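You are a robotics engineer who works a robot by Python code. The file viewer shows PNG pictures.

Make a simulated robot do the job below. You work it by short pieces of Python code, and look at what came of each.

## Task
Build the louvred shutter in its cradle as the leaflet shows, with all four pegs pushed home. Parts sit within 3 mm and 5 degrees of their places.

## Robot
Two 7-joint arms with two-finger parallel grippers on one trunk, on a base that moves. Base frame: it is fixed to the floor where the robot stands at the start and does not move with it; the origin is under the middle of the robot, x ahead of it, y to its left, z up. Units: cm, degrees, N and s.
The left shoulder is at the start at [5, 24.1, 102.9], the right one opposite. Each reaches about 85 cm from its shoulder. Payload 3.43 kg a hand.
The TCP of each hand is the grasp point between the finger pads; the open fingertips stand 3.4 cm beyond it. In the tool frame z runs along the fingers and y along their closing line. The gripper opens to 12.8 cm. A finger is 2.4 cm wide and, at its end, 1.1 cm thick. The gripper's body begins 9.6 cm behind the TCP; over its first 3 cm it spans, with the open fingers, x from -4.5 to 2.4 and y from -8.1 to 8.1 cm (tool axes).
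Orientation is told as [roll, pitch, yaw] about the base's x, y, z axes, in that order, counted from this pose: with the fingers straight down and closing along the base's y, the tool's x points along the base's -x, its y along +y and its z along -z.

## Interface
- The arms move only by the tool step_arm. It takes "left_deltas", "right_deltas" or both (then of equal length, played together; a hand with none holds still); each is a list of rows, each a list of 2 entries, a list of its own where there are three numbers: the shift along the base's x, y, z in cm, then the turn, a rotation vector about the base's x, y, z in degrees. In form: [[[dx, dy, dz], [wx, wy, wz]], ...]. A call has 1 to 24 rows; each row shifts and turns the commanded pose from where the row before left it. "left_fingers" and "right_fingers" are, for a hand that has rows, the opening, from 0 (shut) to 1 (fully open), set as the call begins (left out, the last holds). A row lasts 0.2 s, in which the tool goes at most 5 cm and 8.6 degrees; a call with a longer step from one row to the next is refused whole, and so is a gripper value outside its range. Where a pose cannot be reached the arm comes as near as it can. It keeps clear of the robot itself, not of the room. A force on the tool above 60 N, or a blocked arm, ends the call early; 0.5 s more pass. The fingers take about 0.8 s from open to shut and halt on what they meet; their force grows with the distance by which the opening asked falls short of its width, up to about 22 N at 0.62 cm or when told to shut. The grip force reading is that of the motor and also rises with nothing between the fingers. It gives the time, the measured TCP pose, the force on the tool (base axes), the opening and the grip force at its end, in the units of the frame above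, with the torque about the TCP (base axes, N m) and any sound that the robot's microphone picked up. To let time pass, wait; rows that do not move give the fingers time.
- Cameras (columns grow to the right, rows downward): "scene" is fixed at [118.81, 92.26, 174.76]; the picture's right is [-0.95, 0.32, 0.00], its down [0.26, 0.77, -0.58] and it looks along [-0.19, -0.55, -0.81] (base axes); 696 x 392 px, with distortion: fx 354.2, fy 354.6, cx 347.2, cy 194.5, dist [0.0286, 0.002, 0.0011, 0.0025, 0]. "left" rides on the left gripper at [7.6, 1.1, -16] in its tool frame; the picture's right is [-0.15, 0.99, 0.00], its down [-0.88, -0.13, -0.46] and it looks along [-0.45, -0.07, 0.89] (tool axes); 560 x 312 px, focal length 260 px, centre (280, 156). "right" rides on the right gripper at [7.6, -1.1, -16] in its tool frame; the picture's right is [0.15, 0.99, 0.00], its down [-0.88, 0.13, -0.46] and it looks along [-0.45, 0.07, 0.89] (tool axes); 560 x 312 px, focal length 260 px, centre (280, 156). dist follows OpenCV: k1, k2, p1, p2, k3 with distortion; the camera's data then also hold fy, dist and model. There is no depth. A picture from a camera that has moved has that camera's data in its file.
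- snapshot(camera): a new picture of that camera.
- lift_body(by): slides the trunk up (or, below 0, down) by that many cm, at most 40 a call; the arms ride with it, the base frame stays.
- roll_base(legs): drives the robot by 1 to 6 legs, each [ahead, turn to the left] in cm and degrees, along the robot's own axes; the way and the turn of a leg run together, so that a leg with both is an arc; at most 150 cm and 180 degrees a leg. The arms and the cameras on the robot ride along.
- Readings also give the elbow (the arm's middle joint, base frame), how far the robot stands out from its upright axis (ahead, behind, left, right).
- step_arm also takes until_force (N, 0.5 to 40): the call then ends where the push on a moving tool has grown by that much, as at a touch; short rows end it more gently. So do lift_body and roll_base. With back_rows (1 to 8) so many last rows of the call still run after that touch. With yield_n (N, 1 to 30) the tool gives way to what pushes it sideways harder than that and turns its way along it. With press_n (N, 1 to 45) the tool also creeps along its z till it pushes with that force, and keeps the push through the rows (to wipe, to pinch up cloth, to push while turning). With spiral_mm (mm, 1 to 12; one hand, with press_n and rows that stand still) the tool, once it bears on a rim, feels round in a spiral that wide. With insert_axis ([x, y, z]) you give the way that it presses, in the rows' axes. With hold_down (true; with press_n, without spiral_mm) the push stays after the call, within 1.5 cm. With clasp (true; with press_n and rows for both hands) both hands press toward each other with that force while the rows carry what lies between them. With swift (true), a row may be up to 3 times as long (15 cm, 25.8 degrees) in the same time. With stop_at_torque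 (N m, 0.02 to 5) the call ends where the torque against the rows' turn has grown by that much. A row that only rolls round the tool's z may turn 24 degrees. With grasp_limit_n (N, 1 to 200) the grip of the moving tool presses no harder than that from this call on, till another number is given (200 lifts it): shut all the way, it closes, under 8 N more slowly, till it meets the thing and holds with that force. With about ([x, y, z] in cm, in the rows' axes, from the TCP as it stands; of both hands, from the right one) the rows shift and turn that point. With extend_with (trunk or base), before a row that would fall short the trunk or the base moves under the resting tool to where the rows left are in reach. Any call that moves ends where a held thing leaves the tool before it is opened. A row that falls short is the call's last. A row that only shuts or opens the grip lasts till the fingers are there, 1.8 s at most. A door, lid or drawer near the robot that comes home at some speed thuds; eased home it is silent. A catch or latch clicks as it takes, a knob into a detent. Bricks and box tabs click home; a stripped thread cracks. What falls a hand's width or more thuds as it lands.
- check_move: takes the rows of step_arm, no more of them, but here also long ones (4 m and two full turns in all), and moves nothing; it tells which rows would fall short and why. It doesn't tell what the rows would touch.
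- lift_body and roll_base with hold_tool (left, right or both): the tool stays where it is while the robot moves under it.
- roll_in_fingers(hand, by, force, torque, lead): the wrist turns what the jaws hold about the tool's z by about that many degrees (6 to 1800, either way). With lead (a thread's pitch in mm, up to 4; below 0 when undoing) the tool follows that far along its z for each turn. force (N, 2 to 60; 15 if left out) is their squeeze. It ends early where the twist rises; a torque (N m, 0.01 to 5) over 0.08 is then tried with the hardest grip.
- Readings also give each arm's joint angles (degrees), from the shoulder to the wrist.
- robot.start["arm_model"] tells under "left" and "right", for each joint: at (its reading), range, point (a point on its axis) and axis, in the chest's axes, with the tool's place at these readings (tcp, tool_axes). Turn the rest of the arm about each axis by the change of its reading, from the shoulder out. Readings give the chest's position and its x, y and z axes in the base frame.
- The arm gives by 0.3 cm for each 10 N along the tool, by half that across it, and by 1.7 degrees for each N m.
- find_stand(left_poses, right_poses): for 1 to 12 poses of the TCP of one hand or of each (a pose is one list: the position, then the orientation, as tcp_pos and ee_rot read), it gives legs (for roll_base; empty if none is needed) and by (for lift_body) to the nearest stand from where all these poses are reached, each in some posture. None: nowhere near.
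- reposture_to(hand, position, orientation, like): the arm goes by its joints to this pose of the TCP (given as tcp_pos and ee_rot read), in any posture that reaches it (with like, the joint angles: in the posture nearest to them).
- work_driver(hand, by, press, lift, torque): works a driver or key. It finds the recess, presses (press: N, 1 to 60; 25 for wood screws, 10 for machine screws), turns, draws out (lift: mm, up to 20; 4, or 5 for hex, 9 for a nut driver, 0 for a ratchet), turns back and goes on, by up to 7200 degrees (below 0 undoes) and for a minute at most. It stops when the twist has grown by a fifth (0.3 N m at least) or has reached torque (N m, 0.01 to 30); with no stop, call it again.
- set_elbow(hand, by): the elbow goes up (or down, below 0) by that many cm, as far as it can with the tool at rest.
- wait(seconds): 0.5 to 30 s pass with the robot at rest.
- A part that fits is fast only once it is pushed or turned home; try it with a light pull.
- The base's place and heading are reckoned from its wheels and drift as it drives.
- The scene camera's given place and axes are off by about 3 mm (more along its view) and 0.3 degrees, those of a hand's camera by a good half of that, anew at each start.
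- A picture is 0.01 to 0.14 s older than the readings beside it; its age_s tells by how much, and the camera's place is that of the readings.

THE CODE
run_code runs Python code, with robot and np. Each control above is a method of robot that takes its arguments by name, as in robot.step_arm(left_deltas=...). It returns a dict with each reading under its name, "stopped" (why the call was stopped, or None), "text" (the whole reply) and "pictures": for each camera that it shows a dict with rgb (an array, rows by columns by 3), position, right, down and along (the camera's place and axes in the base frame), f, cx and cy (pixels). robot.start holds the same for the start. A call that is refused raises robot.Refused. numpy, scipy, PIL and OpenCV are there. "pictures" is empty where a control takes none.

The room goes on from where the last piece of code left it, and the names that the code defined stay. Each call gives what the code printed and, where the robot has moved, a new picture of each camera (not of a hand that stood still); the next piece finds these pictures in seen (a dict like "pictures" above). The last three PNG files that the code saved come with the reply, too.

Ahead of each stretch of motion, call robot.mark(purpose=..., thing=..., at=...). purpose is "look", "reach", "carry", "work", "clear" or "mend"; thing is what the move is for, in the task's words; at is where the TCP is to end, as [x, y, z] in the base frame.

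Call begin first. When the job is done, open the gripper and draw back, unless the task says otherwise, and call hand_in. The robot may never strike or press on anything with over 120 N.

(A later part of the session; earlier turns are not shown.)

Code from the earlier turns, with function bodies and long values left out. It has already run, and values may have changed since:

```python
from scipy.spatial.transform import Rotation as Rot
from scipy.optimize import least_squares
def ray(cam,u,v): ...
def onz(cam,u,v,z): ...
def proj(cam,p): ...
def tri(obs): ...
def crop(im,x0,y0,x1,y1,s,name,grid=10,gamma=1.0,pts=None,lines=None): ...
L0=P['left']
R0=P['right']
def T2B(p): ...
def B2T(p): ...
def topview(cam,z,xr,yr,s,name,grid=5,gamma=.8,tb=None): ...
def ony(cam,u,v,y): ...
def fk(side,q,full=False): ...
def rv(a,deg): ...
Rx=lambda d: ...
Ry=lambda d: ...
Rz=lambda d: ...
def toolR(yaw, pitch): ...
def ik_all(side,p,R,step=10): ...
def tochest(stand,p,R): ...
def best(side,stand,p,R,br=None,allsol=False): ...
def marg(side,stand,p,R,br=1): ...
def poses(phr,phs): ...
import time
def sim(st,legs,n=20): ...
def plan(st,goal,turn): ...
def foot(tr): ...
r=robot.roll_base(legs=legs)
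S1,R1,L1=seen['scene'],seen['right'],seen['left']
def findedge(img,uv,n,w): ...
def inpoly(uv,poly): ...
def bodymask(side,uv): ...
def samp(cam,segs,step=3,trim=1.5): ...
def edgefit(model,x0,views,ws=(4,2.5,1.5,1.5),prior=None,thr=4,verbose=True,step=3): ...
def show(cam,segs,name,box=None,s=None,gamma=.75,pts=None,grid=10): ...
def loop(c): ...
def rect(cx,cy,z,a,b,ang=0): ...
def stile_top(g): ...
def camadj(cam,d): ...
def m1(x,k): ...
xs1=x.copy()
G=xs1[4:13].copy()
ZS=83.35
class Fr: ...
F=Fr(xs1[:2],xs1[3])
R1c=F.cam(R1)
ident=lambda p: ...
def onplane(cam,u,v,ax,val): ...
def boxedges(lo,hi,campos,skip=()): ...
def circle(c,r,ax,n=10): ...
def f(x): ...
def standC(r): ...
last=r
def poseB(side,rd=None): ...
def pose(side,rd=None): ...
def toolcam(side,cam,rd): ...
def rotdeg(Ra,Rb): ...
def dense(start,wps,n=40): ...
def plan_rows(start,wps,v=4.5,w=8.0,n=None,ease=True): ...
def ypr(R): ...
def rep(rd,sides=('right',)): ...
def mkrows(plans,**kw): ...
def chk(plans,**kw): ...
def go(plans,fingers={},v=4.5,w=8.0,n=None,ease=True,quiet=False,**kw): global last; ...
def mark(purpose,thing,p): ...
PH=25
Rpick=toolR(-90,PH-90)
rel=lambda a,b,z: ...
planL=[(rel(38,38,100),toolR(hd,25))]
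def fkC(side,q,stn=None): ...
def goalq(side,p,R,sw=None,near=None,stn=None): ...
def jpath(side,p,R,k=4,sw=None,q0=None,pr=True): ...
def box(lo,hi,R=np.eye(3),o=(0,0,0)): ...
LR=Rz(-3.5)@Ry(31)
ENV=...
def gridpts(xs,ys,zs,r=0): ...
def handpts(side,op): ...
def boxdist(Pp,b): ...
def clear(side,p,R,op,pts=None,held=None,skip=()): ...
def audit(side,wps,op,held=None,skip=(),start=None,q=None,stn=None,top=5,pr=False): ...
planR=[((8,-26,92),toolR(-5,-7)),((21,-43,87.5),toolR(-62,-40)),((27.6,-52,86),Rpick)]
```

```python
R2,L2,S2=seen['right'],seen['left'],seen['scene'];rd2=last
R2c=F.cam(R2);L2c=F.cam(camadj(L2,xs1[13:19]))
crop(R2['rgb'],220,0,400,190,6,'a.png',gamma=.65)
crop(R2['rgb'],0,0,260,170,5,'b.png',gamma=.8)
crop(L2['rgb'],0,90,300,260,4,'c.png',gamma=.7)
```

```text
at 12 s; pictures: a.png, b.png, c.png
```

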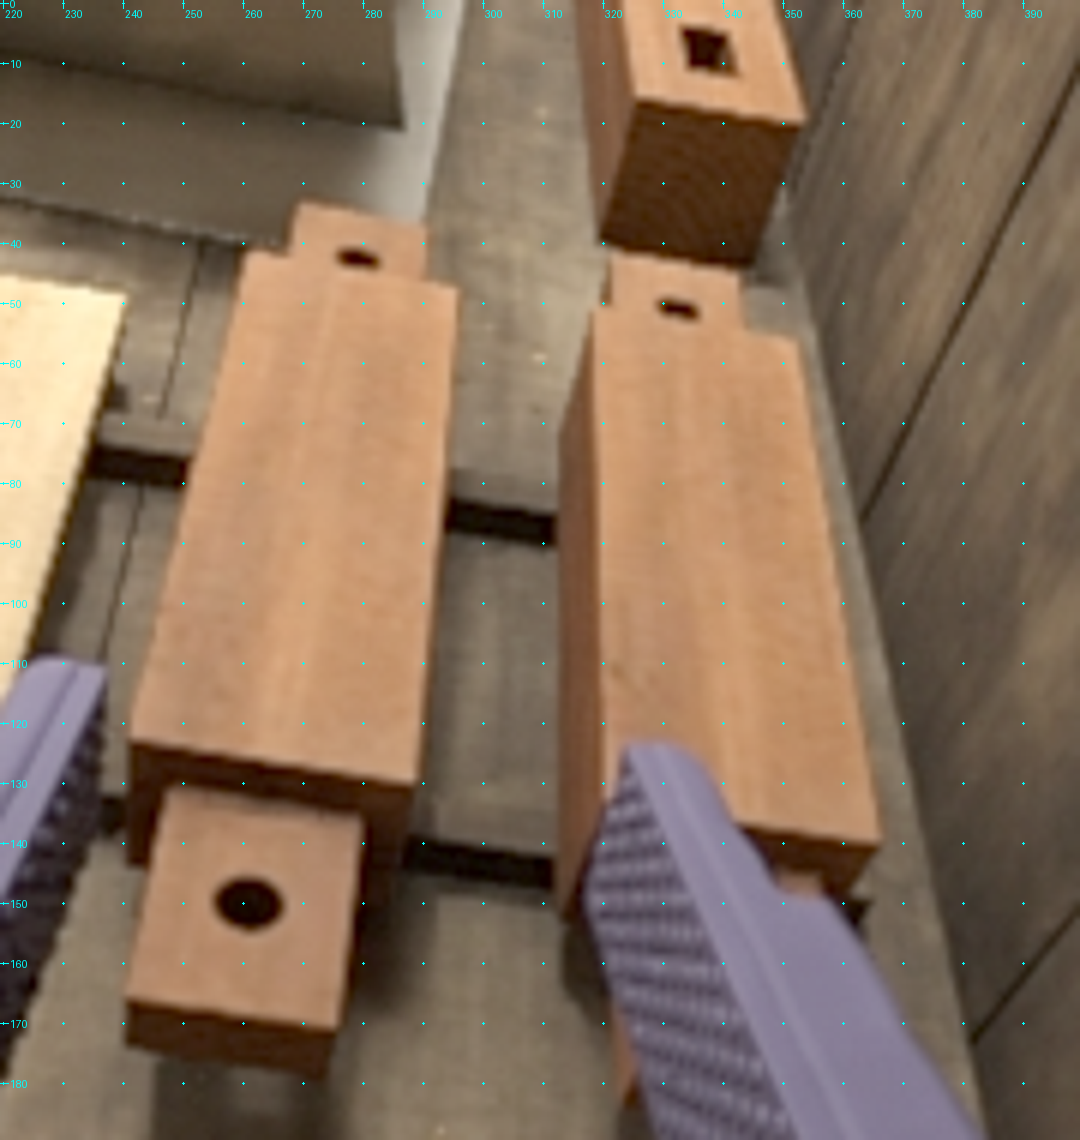

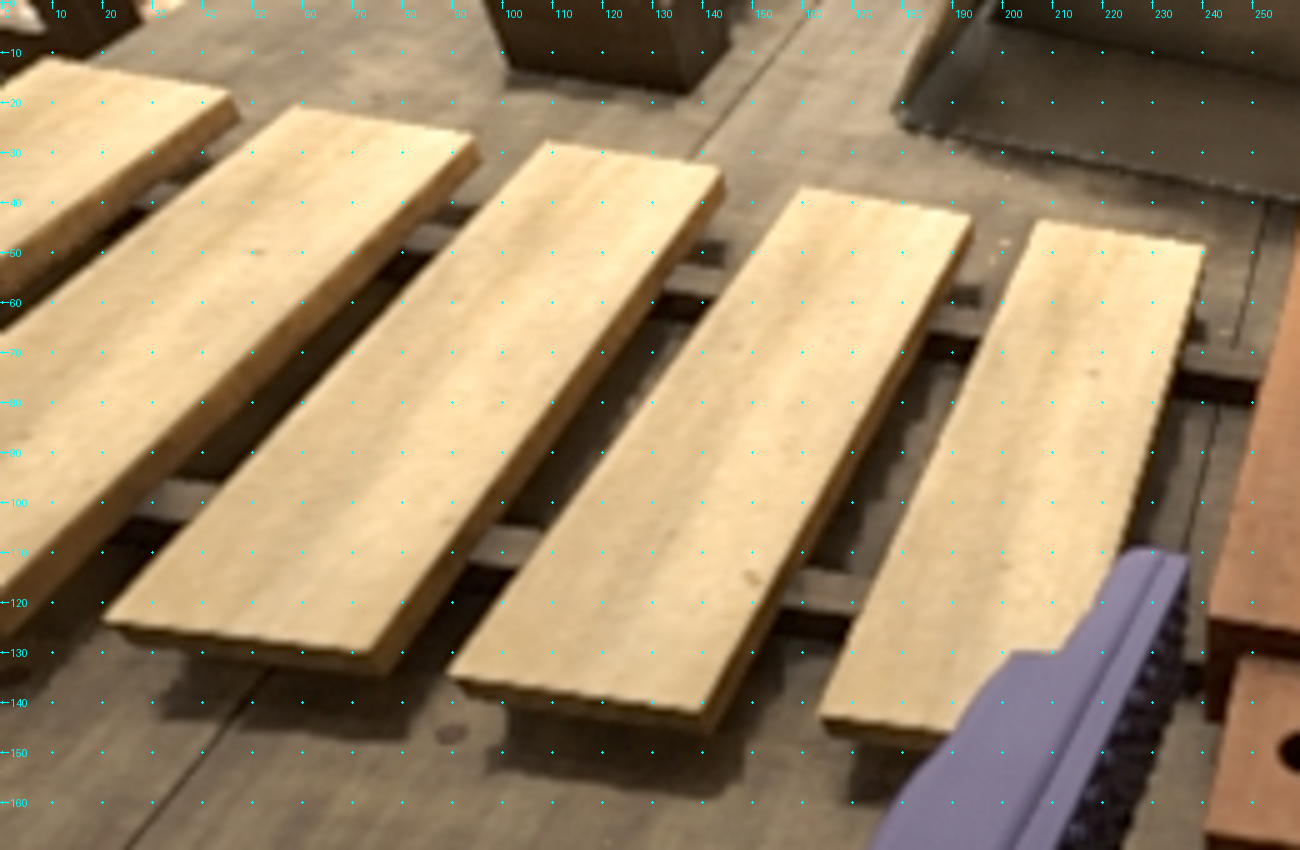

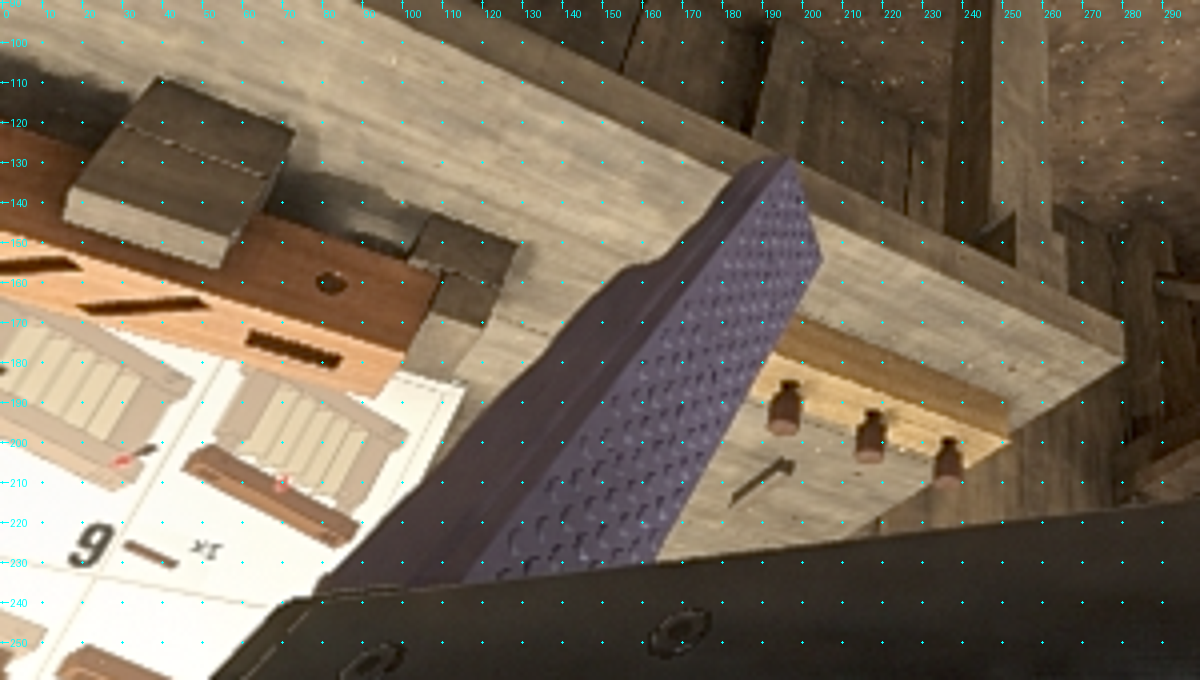

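```python
def f(x):
    X,Y,zc,yaw,T,W,tw,tt,tl,L,hy=x; M=Rz(yaw);o=np.array([X,Y,zc]);h=L/2
    p1=[((-W/2,h,T/2),(12,41)),((-W/2,h,-T/2),(36.3,39.8)),((-tw/2,h,tt/2),(15.3,44.5)),((-tw/2,h+tl,tt/2),(47,77.5)),((-tw/2,h+tl,-tt/2),(55.7,76)),((tw/2,h+tl,tt/2),(30.3,90.5)),((0,h+hy,tt/2),(23.5,69))]
    p2=[((-W/2,h,T/2),(260,41.3)),((W/2,h,T/2),(296,47.3)),((-W/2,-h,T/2),(241,122.5)),((W/2,-h,T/2),(288.7,130)),((-W/2,-h,-T/2),(241,143)),((-tw/2,h+tl,tt/2),(269,33)),((tw/2,h+tl,tt/2),(291,37.2)),((-tw/2,-h-tl,tt/2),(240.3,165.5)),((tw/2,-h-tl,tt/2),(275.5,171)),((-tw/2,-h-tl,-tt/2),(240.3,173.7)),((tw/2,-h-tl,-tt/2),(273.5,179.3)),((0,-h-hy,tt/2),(261,150)),((0,h+hy,tt/2),(279,42.3)),((-tw/2,-h,tt/2),(247,130.5)),((tw/2,-h,tt/2),(280,135.5))]
    return np.concatenate([proj(R1c,o+M@p)-uv for p,uv in p1]+[proj(R2c,o+M@p)-uv for p,uv in p2])
s=least_squares(f,[27.6,-38,78,0,4,5,3.4,1.5,4.4,17,2.2]);print(s.x,np.abs(s.fun).max(),s.fun.std());xr=s.x
zt=xr[2]+xr[4]/2
print('far rail',[onz(R2c,*uv,zt) for uv in[(318.3,50.7),(352.5,56),(366,140)]])
print('slat corners',tri([(R1c,60,40),(R2c,240.3,48.5)]),tri([(R1c,86.7,17),(R2c,207,43.3)]),tri([(R1c,95.5,5),(R2c,194,42.5)]))
zs=tri([(R1c,60,40),(R2c,240.3,48.5)])[0][2]
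print([onz(R2c,*uv,zs) for uv in[(163.3,142.5),(89,134),(140,141.7),(20,123),(73.5,130)]])
print('table back',[onz(R2c,*uv,75) for uv in[(348,30),(362.5,87),(381,174)]])
print('stile2',[onz(R2c,*uv,zt+.5) for uv in[(325.5,15.5),(353.7,20)]],[onz(R2c,*uv,zt-xr[4]) for uv in[(319.5,39.5),(345.5,43.5)]])
print('leafbase',onz(R2c,289.5,37,75.1),onz(R2c,181,25,75.1),onz(R2c,296.5,0,75.1))
# wall plank joints are vertical lines: intersect
for a,b in [((363,87),(399.5,10)),((381.5,173),(399.5,150.5))]:
    print([ (onplane(R2c,*a,0,X),onplane(R2c,*b,0,X)) for X in (43,)])
```

```text
[ 26.5  -37.08  79.25  -1.3    3.23   4.8    3.28   1.35   4.5   15.98   2.32] 2.0065483827507933 0.6256963034852577
far rail [array([ 32.17, -29.19,  80.86]), array([ 37.08, -29.1 ,  80.86]), array([ 36.78, -44.93,  80.86])]
slat corners (array([ 21.17, -27.24,  78.22]), [0.14, 0.14]) (array([ 16.27, -27.29,  78.21]), [0.14, 0.14]) (array([ 14.42, -27.62,  78.17]), [0.1, 0.1])
[array([ 16.37, -46.77,  78.22]), array([  9.22, -46.96,  78.22]), array([ 14.18, -47.06,  78.22]), array([  2.62, -46.76,  78.22]), array([  7.62, -46.73,  78.22])]
table back [array([40.5 , -8.55, 75.  ]), array([ 41.08, -27.45,  75.  ]), array([ 41.13, -44.58,  75.  ])]
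stile2 [array([ 33.49, -19.02,  81.36]), array([ 38.22, -18.85,  81.36])] [array([ 33.45, -19.66,  77.64]), array([ 38.05, -19.53,  77.64])]
leafbase [ 28.47 -15.58  75.1 ] [  9.03 -17.74  75.1 ] [29.34  1.49 75.1 ]
[(array([ 43.  , -22.97,  71.93]), array([ 43.  , -22.93,  85.43]))]
[(array([ 43.  , -42.15,  72.03]), array([ 43.  , -42.14,  77.02]))]
at 12 s; pictures: none, as the robot has not moved
```

```python
for s,c,rd in [('right',R0,robot.start),('right',R1,r),('right',R2,rd2),('left',L0,robot.start),('left',L1,r),('left',L2,rd2)]:
    t=toolcam(s,c,rd);print(s,[t[k].round(3).tolist() for k in('position','right','down','along')])
print(rd2['pictures'].keys(), rd2['chest position'], r['chest position'],rd2['robot x, y, heading'],rd2['chest axes'])
for s,rd in [('right',r),('right',rd2),('left',rd2)]:
    p,R=fk(s,rd[s+'_joint angles']);M=np.array(rd['chest axes']).T;pb,Rb=poseB(s,rd);print(M@p+rd['chest position']-pb,rotdeg(M@R,Rb))
def stile_front(): return loop(np.array([[-2.5,17.5,0],[-2.5,-17.5,0],[-2.5,-17.5,-4.4],[-2.5,17.5,-4.4]]))[1:]+circle([-2.5,13.7,-2.2],.5,0)+circle([-2.5,-13.7,-2.2],.5,0)
show(L2c,np.r_[stile_top(G),np.array(stile_front())]+[0,0,ZS],'a.png',box=[0,100,140,200])
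def fingersegs(op):
    S=[]
    for s in(-1,1):
        y=s*op/2;S+=[((1.2,y,3.4),(1.2,y,-8)),((-1.2,y,3.4),(-1.2,y,-8)),((1.2,y,3.4),(-1.2,y,3.4)),((1.2,y,3.4),(1.2,y+s*1.1,3.4)),((1.2,y+s*1.1,3.4),(1.2,y+s*1.1,0))]
    return np.array(S,float)
show(toolcam('right',R2,rd2),fingersegs(6.61),'b.png')
show(toolcam('right',R1,r),fingersegs(12.83),'c.png')
```

```text
right [[7.688, -1.092, -16.089], [0.146, 0.989, 0.003], [-0.88, 0.132, -0.456], [-0.452, 0.064, 0.89]]
right [[7.623, -1.258, -16.039], [0.147, 0.989, 0.001], [-0.881, 0.131, -0.455], [-0.45, 0.066, 0.89]]
right [[7.683, -1.106, -15.926], [0.146, 0.989, 0.0], [-0.88, 0.13, -0.457], [-0.452, 0.067, 0.89]]
left [[7.732, 1.28, -15.934], [-0.146, 0.989, 0.001], [-0.881, -0.13, -0.456], [-0.451, -0.068, 0.89]]
left [[7.586, 1.17, -15.939], [-0.148, 0.989, -0.003], [-0.881, -0.133, -0.454], [-0.449, -0.065, 0.891]]
left [[7.475, 1.088, -15.985], [-0.149, 0.989, -0.002], [-0.88, -0.133, -0.456], [-0.452, -0.066, 0.89]]
dict_keys([]) [50.12, 40.41, 103.06] [49.91, 40.44, 102.93] [50.05, 40.01, -2.3] [[0.9992, -0.0398, 0.0], [0.0398, 0.9992, 0.0], [0.0, 0.0, 1.0]]
[-0.18 -0.06  0.16] [ 0.11  0.11 -0.15]
[ 0.08 -0.14  0.21] [ 0.01 -0.04  0.04]
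[ 0.09 -0.06  0.29] [-0.02  0.12  0.02]
at 12 s; pictures: a.png, b.png, c.png
```

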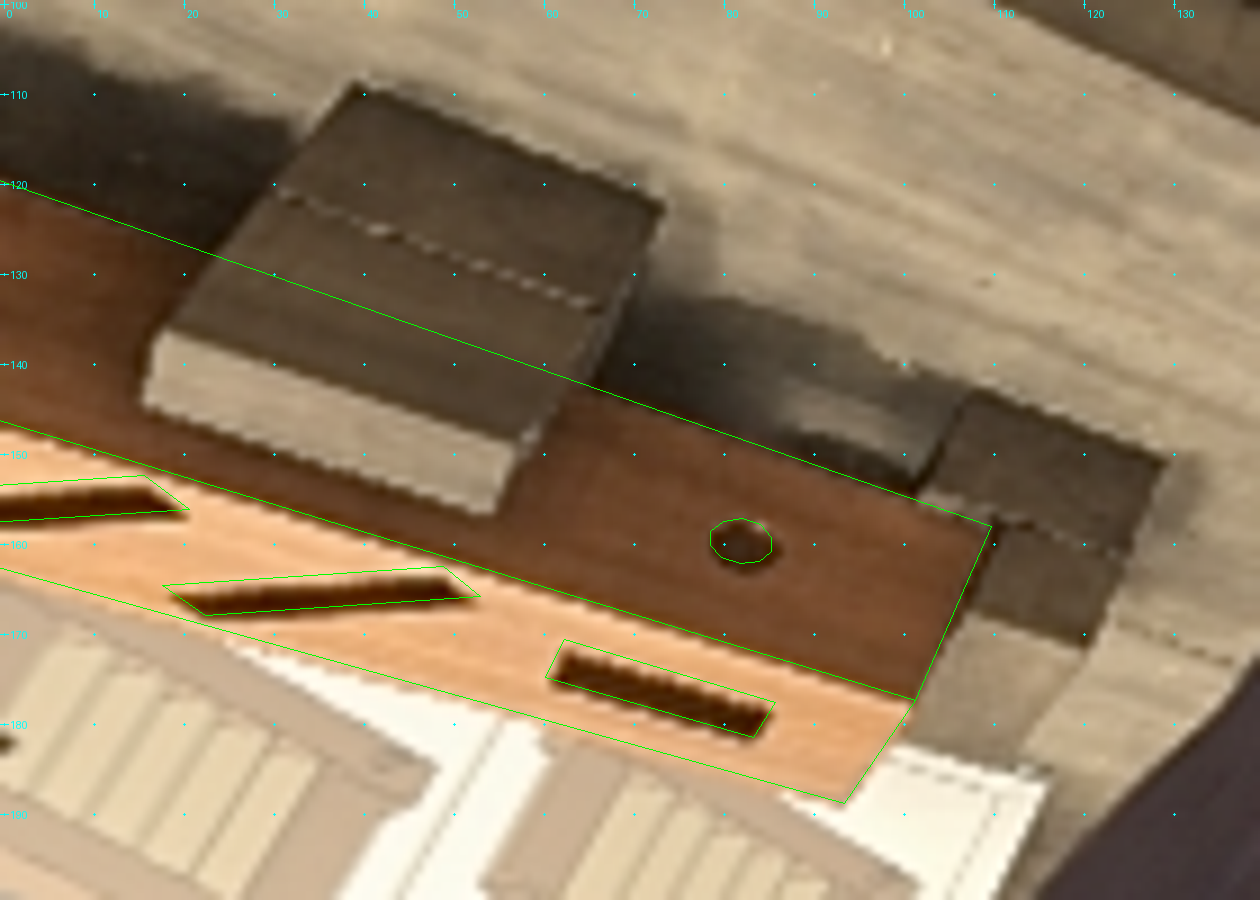

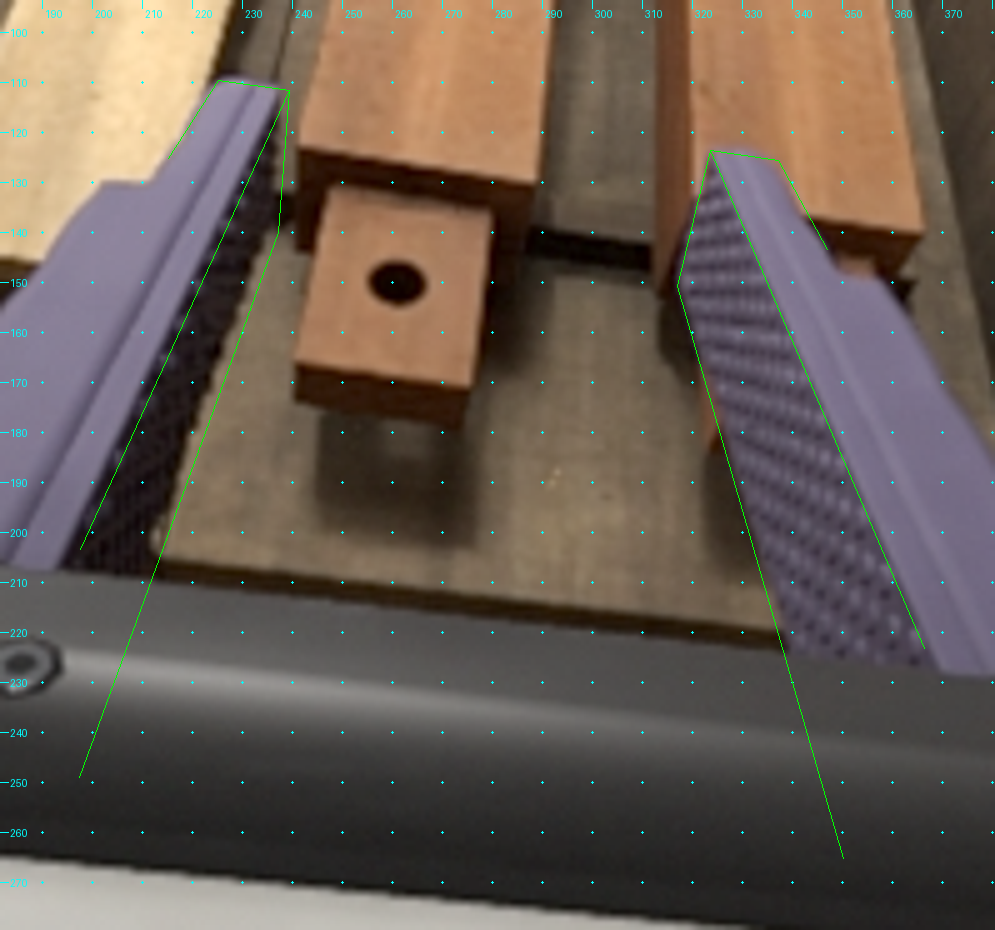

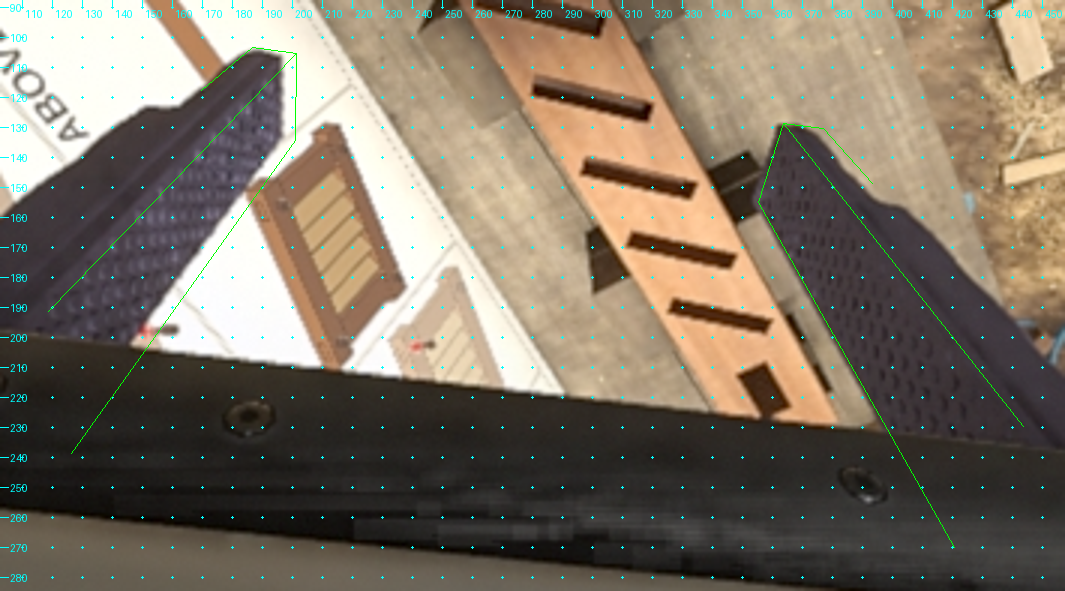

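```python
def occluded(o,p,boxes):
    d=p-o;L=np.linalg.norm(d,axis=1);occ=np.zeros(len(p),bool)
    for c,R,h in boxes:
        oo=(o-c)@R;dd=d@R;dd=np.where(np.abs(dd)<1e-9,1e-9,dd)
        t1=(-h-oo)/dd;t2=(h-oo)/dd;tn=np.minimum(t1,t2).max(1);tf=np.maximum(t1,t2).min(1)
        occ|=(tn<tf)&(tf>0)&(tn<1-.03/L)
    return occ
def bedges(lo,hi):
    lo=np.array(lo,float);hi=np.array(hi,float);S=[]
    for a in range(3):
        b,c=[i for i in range(3) if i!=a]
        for sb in(0,1):
            for sc in(0,1):
                p=np.zeros(3);p[b]=(lo,hi)[sb][b];p[c]=(lo,hi)[sc][c];q=p.copy();p[a]=lo[a];q[a]=hi[a];S.append((p,q))
    return S
def obj(boxes,extra=()):
    return np.array(sum([bedges(*b) for b in boxes],[])+list(extra),float),boxes
def place(ob,p,R,e=.02):
    return ob[0]@R.T+p,[box(np.array(lo)+e,np.array(hi)-e,R,p) for lo,hi in ob[1]]
def rail_obj(d):  # long axis z, width x, thickness y
    T,W,tw,tt,tl,L,hy=d;h=L/2
    return obj([((-W/2,-T/2,-h),(W/2,T/2,h)),((-tw/2,-tt/2,h),(tw/2,tt/2,h+tl)),((-tw/2,-tt/2,-h-tl),(tw/2,tt/2,-h))],sum([circle([0,s*tt/2,t*(h+hy)],.53,1,8) for s in(-1,1) for t in(-1,1)],[]))
def slat_obj(d):
    w,t,l=d;return obj([((-w/2,-t/2,-l/2),(w/2,t/2,l/2))])
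def stile_obj(G,H=4.45):  # origin: centre of slotted face
    return obj([((-G[0]/2,-G[1]/2,-H),(G[0]/2,G[1]/2,0))],list(stile_top(G)[4:])+sum([circle([s*G[0]/2,t*G[6],-H/2],.53,0,8) for s in(-1,1) for t in(-1,1)],[])+sum([loop(rect(0,s*G[6],-H,G[8],G[7])) for s in(-1,1)],[]))
def finger_boxes(op,p,R,m=.12):
    h=op/2;B=[]
    for s in(-1,1):
        for (t,z0,z1) in((1.1,-.5,3.4),(2.1,-9.6,-.4)):
            y=sorted((s*(h-m*0),s*(h+t+m)));B.append(box((-1.2-m,y[0],z0),(1.2+m,y[1],z1+m),R,p))
    return B
NOM={}
for s,sg in(('left',1),('right',-1)):
    c=np.array([7.6,1.1*sg,-16]);rgt=np.array([-.1467*sg,.9892,0]);al=np.array([-.4508,-.0668*sg,.8901]);al/=np.linalg.norm(al);rgt=rgt-al*(al@rgt);rgt/=np.linalg.norm(rgt)
    NOM[s]=(c,np.stack([rgt,np.cross(al,rgt),al],1))
def camtool(side,cam):
    """tool pose that belongs to a picture"""
    M=np.stack([cam['right'],cam['down'],cam['along']],1);U,_,Vt=np.linalg.svd(M@NOM[side][1].T);R=U@Vt
    return cam['position']-R@NOM[side][0],R
def efit(model,x0,views,ws=(4,2.5,1.5,1.5),prior=None,thr=4,verbose=True,step=3,mean=None):
    """model(x,k)->(cam,segs,boxes)"""
    x=np.array(x0,float);x0=x.copy() if mean is None else np.array(mean,float)
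    for w in ws:
        data=[]
        for k,V in enumerate(views):
            cam,segs,bx=model(x,k);segs=np.array(segs,float)
            front=((segs-cam['position'])@cam['along']>2).all(1);ii=np.where(front)[0]
            idx,ts=samp(cam,segs[ii],step,1.0);idx=ii[idx]
            p=segs[idx,0]+(segs[idx,1]-segs[idx,0])*ts[:,None];uv=np.atleast_2d(proj(cam,p))
            d=np.atleast_2d(proj(cam,p+(segs[idx,1]-segs[idx,0])*1e-3))-uv;d/=np.linalg.norm(d,axis=1)[:,None];n=np.stack([-d[:,1],d[:,0]],1)
            H,W=cam['rgb'].shape[:2];ok=(uv[:,0]>2)&(uv[:,0]<W-3)&(uv[:,1]>2)&(uv[:,1]<H-3)&~bodymask(V.get('side'),uv)&~occluded(cam['position'],p,bx)
            for poly in V.get('mask',[]): ok&=~inpoly(uv,poly)
            idx,ts,uv,n=idx[ok],ts[ok],uv[ok],n[ok]
            t,g=findedge(cam['rgb'].astype(float),uv,n,w);ok=g>thr
            data.append((idx[ok],ts[ok],(uv+t[:,None]*n)[ok],n[ok],np.minimum(g[ok]/15,1)))
        def res(x,split=False):
            out=[]
            for k,(idx,ts,m,n,wt) in enumerate(data):
                cam,segs,_=model(x,k);segs=np.array(segs,float);p=segs[idx,0]+(segs[idx,1]-segs[idx,0])*ts[:,None]
                e=((np.atleast_2d(proj(cam,p))-m)*n).sum(1)*wt
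                out.append(e if split else np.sign(e)*.3*np.sqrt(np.log1p((e/.3)**2)))
            if split: return out
            if prior is not None: out.append((x-x0)/np.array(prior)*.5)
            return np.concatenate(out)
        s=least_squares(res,x,max_nfev=12);x=s.x
    if verbose: print('n,medres',[(len(o),round(float(np.median(np.abs(o))),2)) for o in res(x,True)])
    efit.data=data;efit.sd=np.sqrt(np.diag(np.linalg.pinv(s.jac.T@s.jac)))*.5
    return x
def show2(m,name,box=None,s=None,gamma=.75,side='right'):
    cam,segs,bx=m;L=[]
    for a,b in np.array(segs,float):
        p=a+(b-a)*np.linspace(0,1,25)[:,None];v=~occluded(cam['position'],p,bx)&((p-cam['position'])@cam['along']>2);uv=proj(cam,p)
        v&=~bodymask(side,uv)&(uv[:,0]>-5)&(uv[:,1]>-5)&(uv[:,0]<cam['rgb'].shape[1]+5)&(uv[:,1]<cam['rgb'].shape[0]+5)
        L+=[uv[i:i+2] for i in range(24) if v[i] and v[i+1]]
    H,W=cam['rgb'].shape[:2]
    if box is None:
        a=np.concatenate(L);box=[int(max(0,a[:,0].min()-15)),int(max(0,a[:,1].min()-15)),int(min(W,a[:,0].max()+15)),int(min(H,a[:,1].max()+15))]
    s=s or max(2,min(10,1400//(box[2]-box[0]),1000//(box[3]-box[1])))
    crop(cam['rgb'],*box,s,name,gamma=gamma,lines=L,grid=20)
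LIE=Rx(90)   # lying part: its z along -Y
VW=[('right',F.cam(R1),12.83),('right',F.cam(R2),6.61),('left',F.cam(L1),12.78),('left',F.cam(L2),12.78)]
CRADLE=[box((-5,5,75),(-2.5,10,82)),box((-5,-10,75),(-2.5,-5,82)),box((2.5,5,75),(5,10,82)),box((2.5,-10,75),(5,-5,82)),box((-3,17.5,75),(3,20,81.5)),box((-3,-20,75),(3,-17.5,81.5))]
def fsegs(op,hw=1.2,zt=3.4):
    S=[]
    for s in(-1,1):
        y=s*op/2;S+=[((hw,y,zt),(hw,y,-6)),((-hw,y,zt),(-hw,y,-6)),((hw,y,zt),(-hw,y,zt))]
    return np.array(S,float)
def mb(x,k):
    side,cam,op=VW[k];p,R=camtool(side,cam);mnt=x[0:6] if side=='right' else x[6:12];e=x[12+6*k:18+6*k];y=x[36:]
    c=camadj(cam,mnt);Re=Rot.from_rotvec(np.radians(e[3:])).as_matrix()
    S=[];B=[]
    def add(ob,pp,RR):
        a,b=place(ob,p+Re@(np.array(pp)-p)+e[:3],Re@RR);S.append(a);B.extend(b)
    Gx=G.copy();Gx[[3,4,7,8]]=y[35:39]
    add(stile_obj(Gx,y[4]),y[:3],Rz(y[3]));zb=y[5]
    if side=='right':
        ro=rail_obj(y[6:13])
        for j in(13,16): add(ro,(y[j],y[j+1],zb+y[6]/2),Rz(y[j+2])@LIE)
        so=slat_obj(y[19:22])
        for j in(22,25,28): add(so,(y[j],y[j+1],zb+y[20]/2),Rz(y[j+2])@LIE)
    S.append(fsegs(op+y[31],y[32],y[33])@R.T+p)
    return c,np.concatenate(S),B+CRADLE+[ENV['leaflet']]+finger_boxes(op+.5,p,R,-.02)
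y0=[0,0,ZS,0,4.45,77.5, 3.25,4.82,3.3,1.36,4.5,16,2.3, 26.5,-37.08,-1.3, 34.5,-37.1,-1.1, 4.92,.75,19.5, 18.8,-37,.2, 11.8,-37.3,-.6, 5.1,-37,0, .15,1.15,3.4,0, 5.09,.95,3.5,1.65]
pr=[.15]*3+[.2]*3;pr=pr*2+([.04]*3+[.06]*3)*4+[9]*31+[.3,.05,.05,1]+[9]*4
t0=time.time();xb=efit(mb,np.r_[np.zeros(36),y0],[dict(side=v[0]) for v in VW],prior=pr,ws=(3,2,1.5));print(time.time()-t0)
print(xb[:12]);print(xb[12:36].reshape(4,6));print(xb[36:])
show2(mb(xb,1),'a.png');show2(mb(xb,0),'b.png')
```

```text
n,medres [(662, 0.14), (840, 0.11), (429, 0.08), (301, 0.12)]
32.445472240448
[ 0.   -0.01 -0.   -0.03  0.16  0.16  0.05  0.02 -0.02 -0.   -0.02  0.05]
[[ 0.01 -0.04 -0.    0.02 -0.03 -0.01]
 [ 0.01  0.    0.01  0.01  0.01 -0.01]
 [-0.03  0.   -0.01  0.01  0.04 -0.02]
 [ 0.    0.03  0.    0.03 -0.01  0.05]]
[ -0.09   0.09  83.37  -0.09   4.53  77.28   3.46   4.88   3.33   1.48   4.5   15.95   2.26  26.56 -36.97  -1.24  34.65 -36.86  -0.96   4.96   0.77
  19.39  18.76 -36.86   0.06  11.81 -37.17  -1.04   4.84 -36.87   0.94   0.14   1.17   3.37  -0.     5.1    0.95   3.5    1.65]
at 12 s; pictures: a.png, b.png
```

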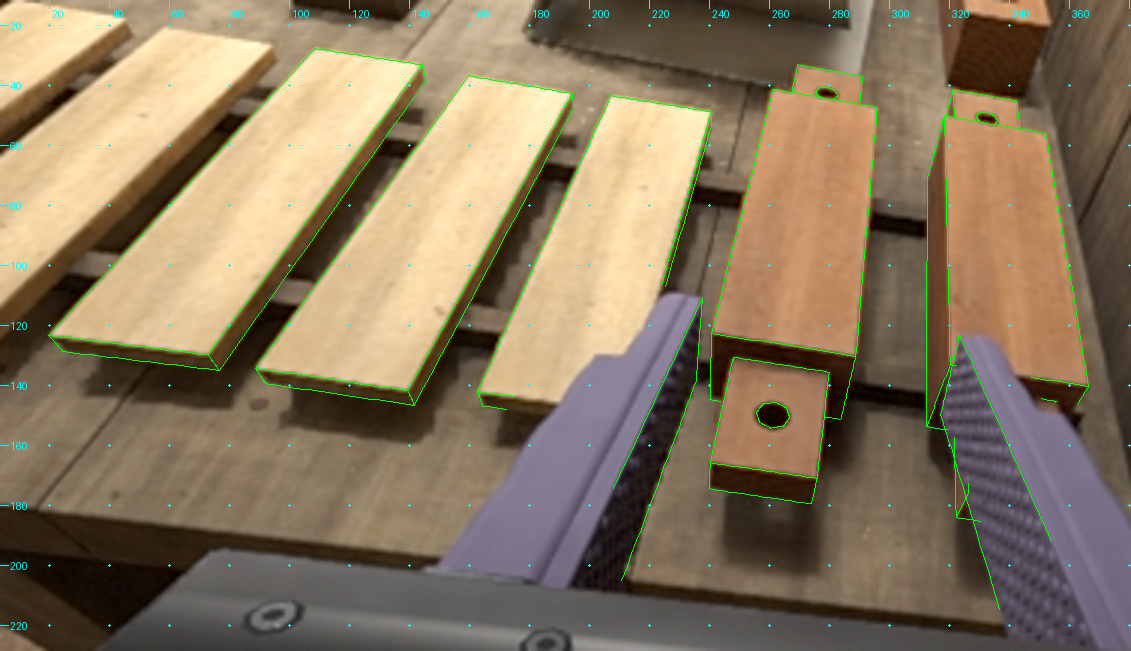

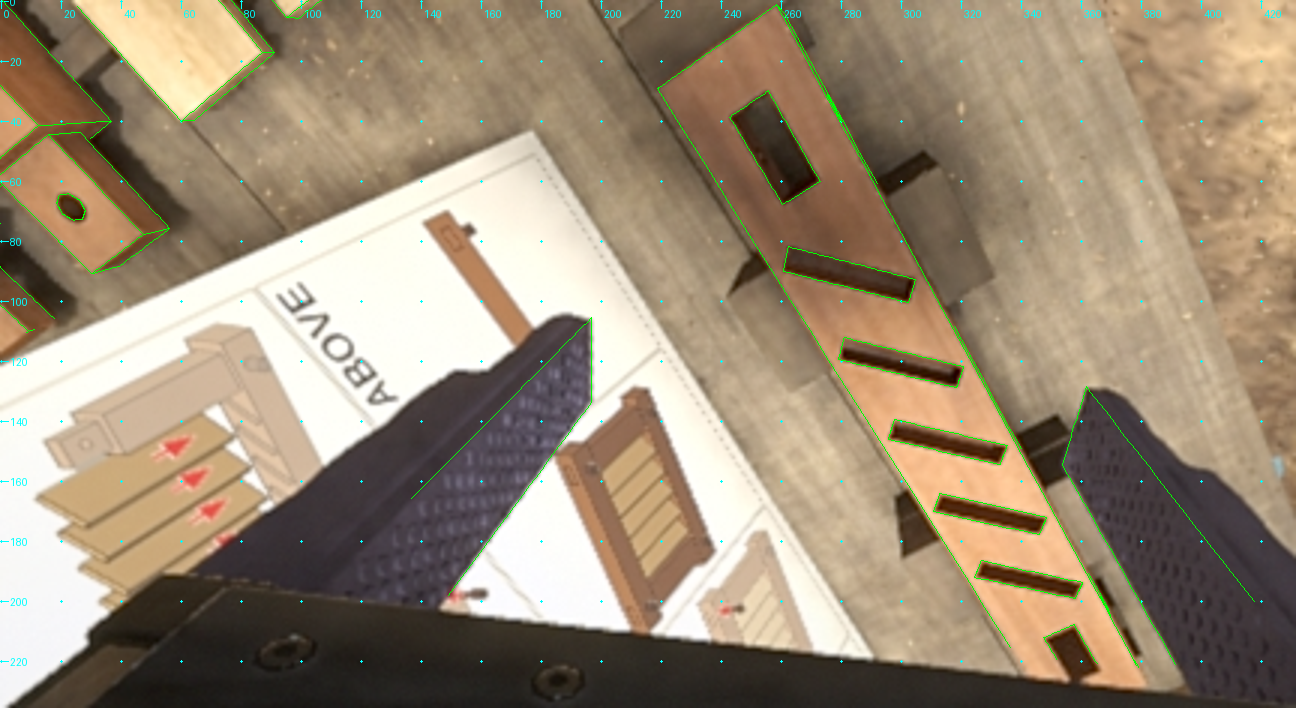

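```python
MNT={'right':xb[0:6].copy(),'left':xb[6:12].copy()};yb=xb[36:].copy()
Fold=F;F=Fr(Fold.B([yb[0],yb[1],0]),Fold.yaw+yb[3])
def newC(x,y,yaw): return (*F.C(Fold.B([x,y,0]))[:2],yaw-yb[3])
RAILS=[newC(*yb[13:16]),newC(*yb[16:19])];SL=[newC(*yb[j:j+3]) for j in(22,25,28)];print(RAILS,SL)
RD=np.array([3.48,4.92,3.34,1.49,4.5,16,2.26]);SD=np.array([4.97,.78,19.45]);G[[3,4,7,8]]=[5.1,.95,3.5,1.65];ZB=77.27;ZS=83.36
ENV.update(table=box((-13.3,-52,72),(41,52.2,76)),wall=box((42.3,-150,0),(60,150,220)),slats=box((-11.6,-47,76),(21.4,-27,78.1)),railN=box((24.1,-49.6,77.2),(29.2,-24.5,80.8)),railF=box((32.2,-49.5,77.2),(37.3,-24.4,80.8)),stile2=box((33.4,-18.8,77.2),(38.6,17,81.8)))
def hcam(side,cam=None): return camadj(F.cam(cam or seen[side]),MNT[side])
def railgrip(rl,dx=0):
    M=Rz(rl[2]);p=np.array([rl[0],rl[1],80.2])+M@[dx,-5,0];return p,toolR(-90+rl[2],PH-90)
pg,Rg=railgrip(RAILS[0])
wp=[(pg-5*Rg[:,2],Rg),(pg,Rg)]
audit('right',wp,6.6,skip=('railN',))
go({'right':wp},v=3)
r_=robot.step_arm(right_deltas=[[[0,0,0],[0,0,0]]],right_fingers=0);last=r_;rep(last)
```

```text
[(np.float64(26.711529500677212), np.float64(-37.02051473514936), np.float64(-1.1429473459625152)), (np.float64(34.80749432655414), np.float64(-36.88914377335901), np.float64(-0.8670842786717385))] [(np.float64(18.91646230749181), np.float64(-36.918830989207116), np.float64(0.1502691425777518)), (np.float64(11.961706748012523), np.float64(-37.24124589521084), np.float64(-0.9477246715009242)), (np.float64(4.99795476135561), np.float64(-36.94995288075372), np.float64(1.0385677102713275))]
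rows 4 margins [14, 17, 22, 25, 27] q end [-39.  48.  61.  83. -59.  84. -79.]
[(('fing', 'railF'), (0.3, 4)), (('tip', 'slats'), (0.8, 3)), (('tip', 'railF'), (1.1, 4)), (('fing', 'slats'), (1.2, 4)), (('tip', 'table'), (1.7, 4))]
right t 13.0 p [ 26.63 -42.    80.18] ypr [-91.53 -64.8   -0.2 ] F [-0.12 -0.16 -0.2 ] T [-0.01 -0.    0.02] open 6.61 0.0 q [109, 121, -118, 83, -31, 69, -94] elb [ -2. -69.  97.] chest z 102.66
  > right joints allow a turn about the tool's z of: [310.0, -90.0]
right t 14.0 p [ 26.56 -42.01  80.44] ypr [-91.53 -64.8   -0.3 ] F [ 0.86 -0.02  0.3 ] T [-0.02  0.03 -0.01] open 4.96 22.1 q [109, 121, -118, 83, -31, 69, -94] elb [ -2. -70.  97.] chest z 102.66
  > right joints allow a turn about the tool's z of: [310.0, -90.0]
at 14 s; pictures: scene, right
```

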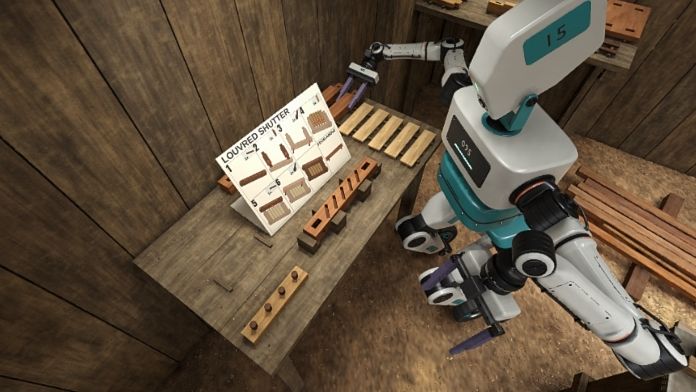

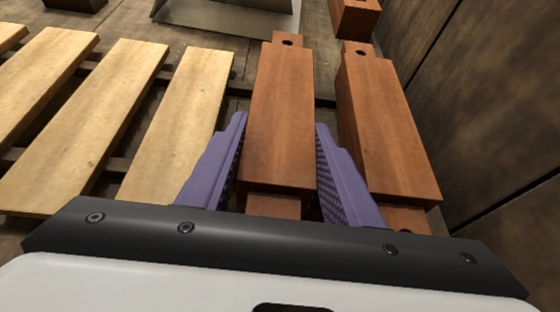

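```python
R3=seen['right'];rd3=last
sn=robot.snapshot(camera='right')['pictures']['right']
print(camtool('right',F.cam(R3))[0],camtool('right',F.cam(sn))[0],ypr(camtool('right',F.cam(R3))[1]),ypr(camtool('right',F.cam(sn))[1]))
def fit_held(side,ob,p0,R0_,op,cam=None,env=[],prior=(.3,.15,.3,1,2,1),ws=(4,2.5,1.5,1.2),name='a.png',extra=None):
    """object pose in the tool frame"""
    cam=F.cam(cam or seen[side]);pt,Rt=camtool(side,cam);c=camadj(cam,MNT[side])
    def m(x,k):
        Ro=Rot.from_rotvec(np.radians(x[3:6])).as_matrix()@R0_;s,b=place(ob,pt+Rt@(p0+x[:3]),Rt@Ro)
        return c,s,b+env+finger_boxes(op,pt,Rt)
    x=efit(m,np.zeros(6),[dict(side=side)],prior=prior,ws=ws,step=2)
    print('d',x,'sd',efit.sd)
    if name: show2(m(x,0),name,side=side)
    return p0+x[:3],Rot.from_rotvec(np.radians(x[3:6])).as_matrix()@R0_
pt,Rt=camtool('right',F.cam(R3))
RO=rail_obj(RD)
hp,hR=Rt.T@(np.array([*RAILS[0][:2],ZB+1.74])-pt),Rt.T@Rz(RAILS[0][2])@LIE
hp,hR=fit_held('right',RO,hp,hR,4.96);print(hp,hR)
crop(R3['rgb'],360,0,560,250,4,'b.png',gamma=.55)
crop(R2['rgb'],340,0,560,250,4,'c.png',gamma=.55)
```

```text
[ 26.64 -41.82  80.47] [ 26.64 -41.82  80.47] [-91.32 -64.84  -0.14] [-91.32 -64.84  -0.14]
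n,medres [(291, 0.16)]
d [ 0.1   0.03  0.26 -0.03  0.27  0.04] sd [0.01 0.01 0.02 0.12 0.07 0.21]
[0.82 0.   5.23] [[ 0.    0.9  -0.43]
 [ 1.   -0.    0.  ]
 [-0.   -0.43 -0.9 ]]
at 14 s; pictures: a.png, b.png, c.png
```

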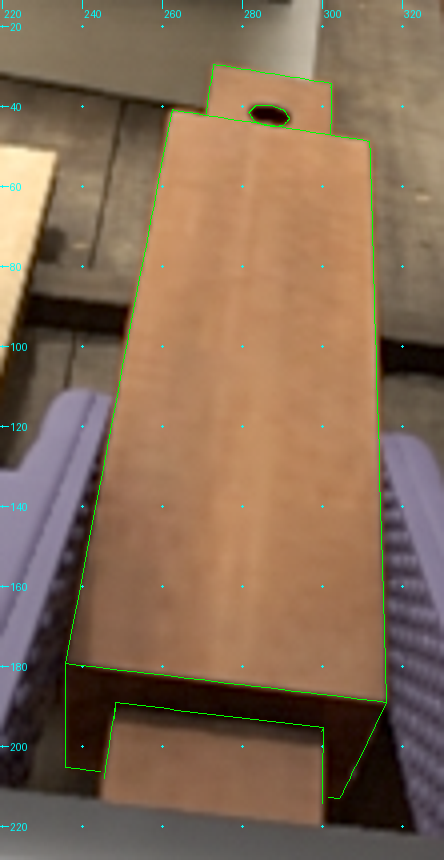

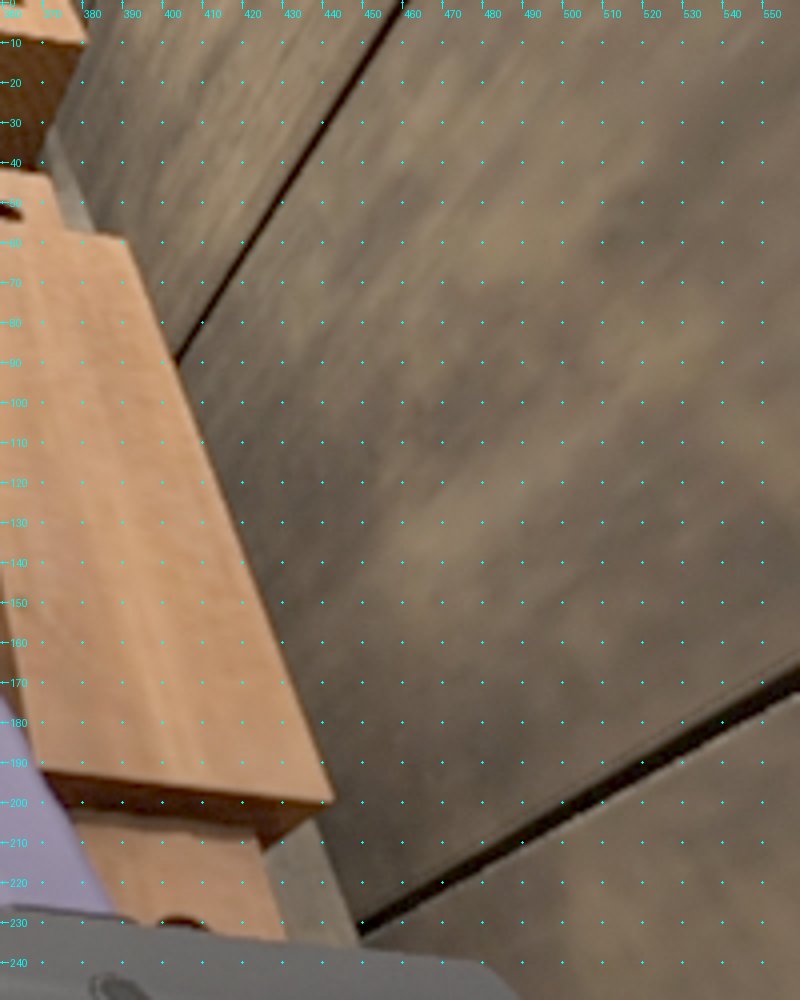

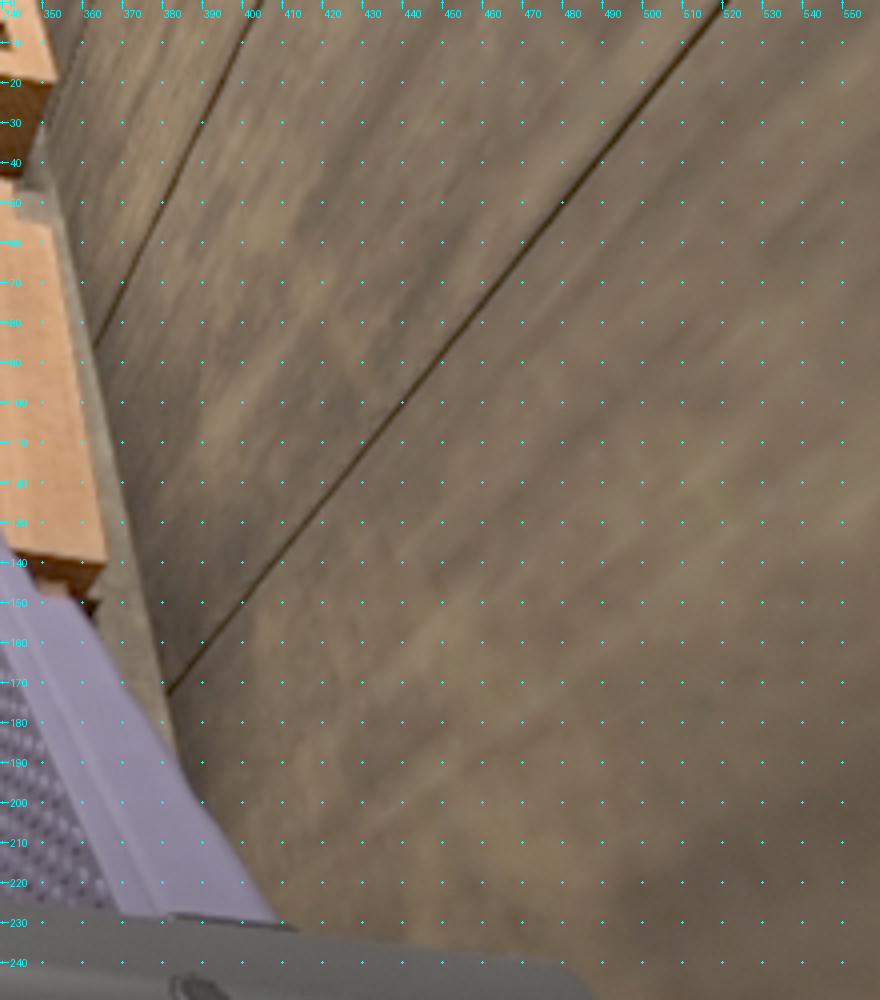

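```python
R2c=hcam('right',R2);R3c=hcam('right',R3)
def vline(obs):
    A=[];b=[]
    for c,u,v in obs:
        o,d=ray(c,u,v);n=np.array([-d[1],d[0]]);n/=np.linalg.norm(n);A.append(n);b.append(n@o[:2])
    return np.linalg.lstsq(np.array(A),np.array(b),rcond=None)[0]
print(vline([(R2c,363,86.5),(R2c,404.5,0),(R3c,404,89),(R3c,460.5,0)]),vline([(R2c,381.5,173),(R2c,520.5,0),(R3c,449.5,232),(R3c,559,168.5)]))
print('table back',onz(R2c,381,174,76),onz(R3c,449,232,76))
def objpts(ob,hp,hR,n=5):
    P_=np.concatenate([a+(b-a)*np.linspace(0,1,n)[:,None] for lo,hi in ob[1] for a,b in bedges(lo,hi)]);return np.c_[P_@hR.T+hp,np.zeros(len(P_))]
def toolfor(po,Ro,hp,hR):
    R=Ro@hR.T;return np.array(po,float)-R@hp,R
RUP=Rz(90)   # upright rail: width along Y
def railpose(Y,dz,hp,hR,dx=0):
    for a in(90,-90):
        p,R=toolfor((dx,Y,ZS+8+dz),Rz(a),hp,hR)
        if R[0,2]>0: return p,R
pA,RA=railpose(13.7,4.5+1.5,hp,hR);print(pA,ypr(RA))
p0,R0_=pose('right')
wp=[(p0+[-1,-1.5,5],toolR(-88,-60)),((14,-36,95),toolR(-55,-22)),((1,-12,104),toolR(-8,18)),((pA[0],8,pA[2]+1),RA),(pA,RA)]
ENV.pop('railN')
audit('right',wp,5,held=objpts(RO,hp,hR),top=8)
chk({'right':wp})
```

```text
[ 41.45 -27.48] [ 41.59 -44.35]
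table back [ 40.8  -45.39  76.  ] [ 41.03 -44.64  76.  ]
[ -1.51  13.7  102.44] [-0.04 25.43  0.01]
rows 22 margins [26, 23, 19, 15, 13, 12, 8, 12, 16, 14, 18, 15, 10, 11, 13, 15, 19, 21, 22, 21, 16, 10, 7] q end [ 122.  -18. -113.   33.  -72.  102.  -86.]
[(('fing', 'railF'), (1.2, 0)), (('held', 'table'), (1.2, 0)), (('held', 'stile'), (1.5, 22)), (('tip', 'slats'), (1.6, 0)), (('fing', 'slats'), (1.6, 0)), (('tip', 'table'), (1.9, 0)), (('tip', 'railF'), (2.0, 0)), (('held', 'slats'), (2.5, 1))]
rows 22
right hand would fall short: row 22 (row 22: the arm would meet the robot's body; short by 0.9 cm and 0.0 degrees; another posture of the arm reaches the last pose; with extend_with the robot looks for a place from which the rows are in reach)
at 14 s; pictures: scene
```

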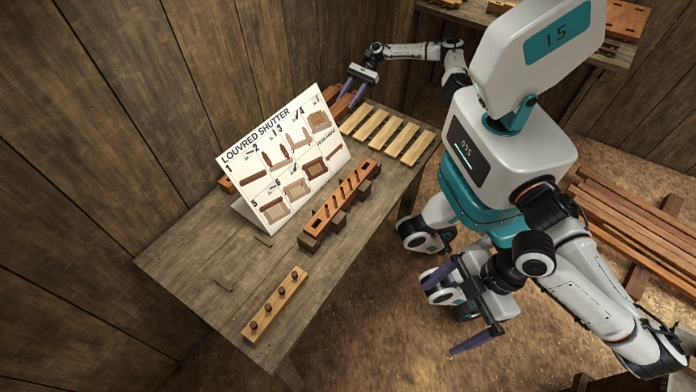

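```python
ENV['wall']=box((41.5,-150,0),(60,150,220))
st=standC(last)
for z in (103,108,111,114):
    s_=(*st[:3],z)
    print(z,[round(marg('right',s_,p,R)) for p,R in [(pA,RA),(pA-[0,0,6],RA),((32.8,-42,80.2),Rpick),((32.8,-47,83),Rpick),((31,-43,85),Rpick),((-1.5,-13.7,102.4),RA),((-1.5,-13.7,96.4),RA)]],best('right',s_,pA,RA,1))
# what check_move says for the same carry with the trunk 8 cm higher (targets 8 cm lower from here)
wp8=[((14,-36,95-8),toolR(-55,-22)),((1,-12,104-8),toolR(-8,18)),((pA[0],8,pA[2]+1-8),RA),(pA-[0,0,8],RA),(pA-[0,0,14],RA)]
chk({'right':wp8})
```

```text
103 [7, 11, 41, 33, 38, 19, 20] ('sw110 m6', [116, -16, -95, 34, -91, 108, -84], [-7.0, -15.0, 116.0])
108 [11, 13, 40, 32, 43, 21, 15] ('sw110 m10', [113, -12, -98, 45, -91, 104, -77], [-4.0, -15.0, 119.0])
111 [12, 14, 35, 28, 41, 18, 14] ('sw110 m12', [110, -11, -99, 49, -91, 102, -74], [-3.0, -15.0, 121.0])
114 [13, 15, 39, 30, 33, 15, 12] ('sw110 m13', [108, -10, -101, 52, -92, 99, -71], [-3.0, -15.0, 123.0])
rows 23
every row is in reach
at 14 s; pictures: scene
```

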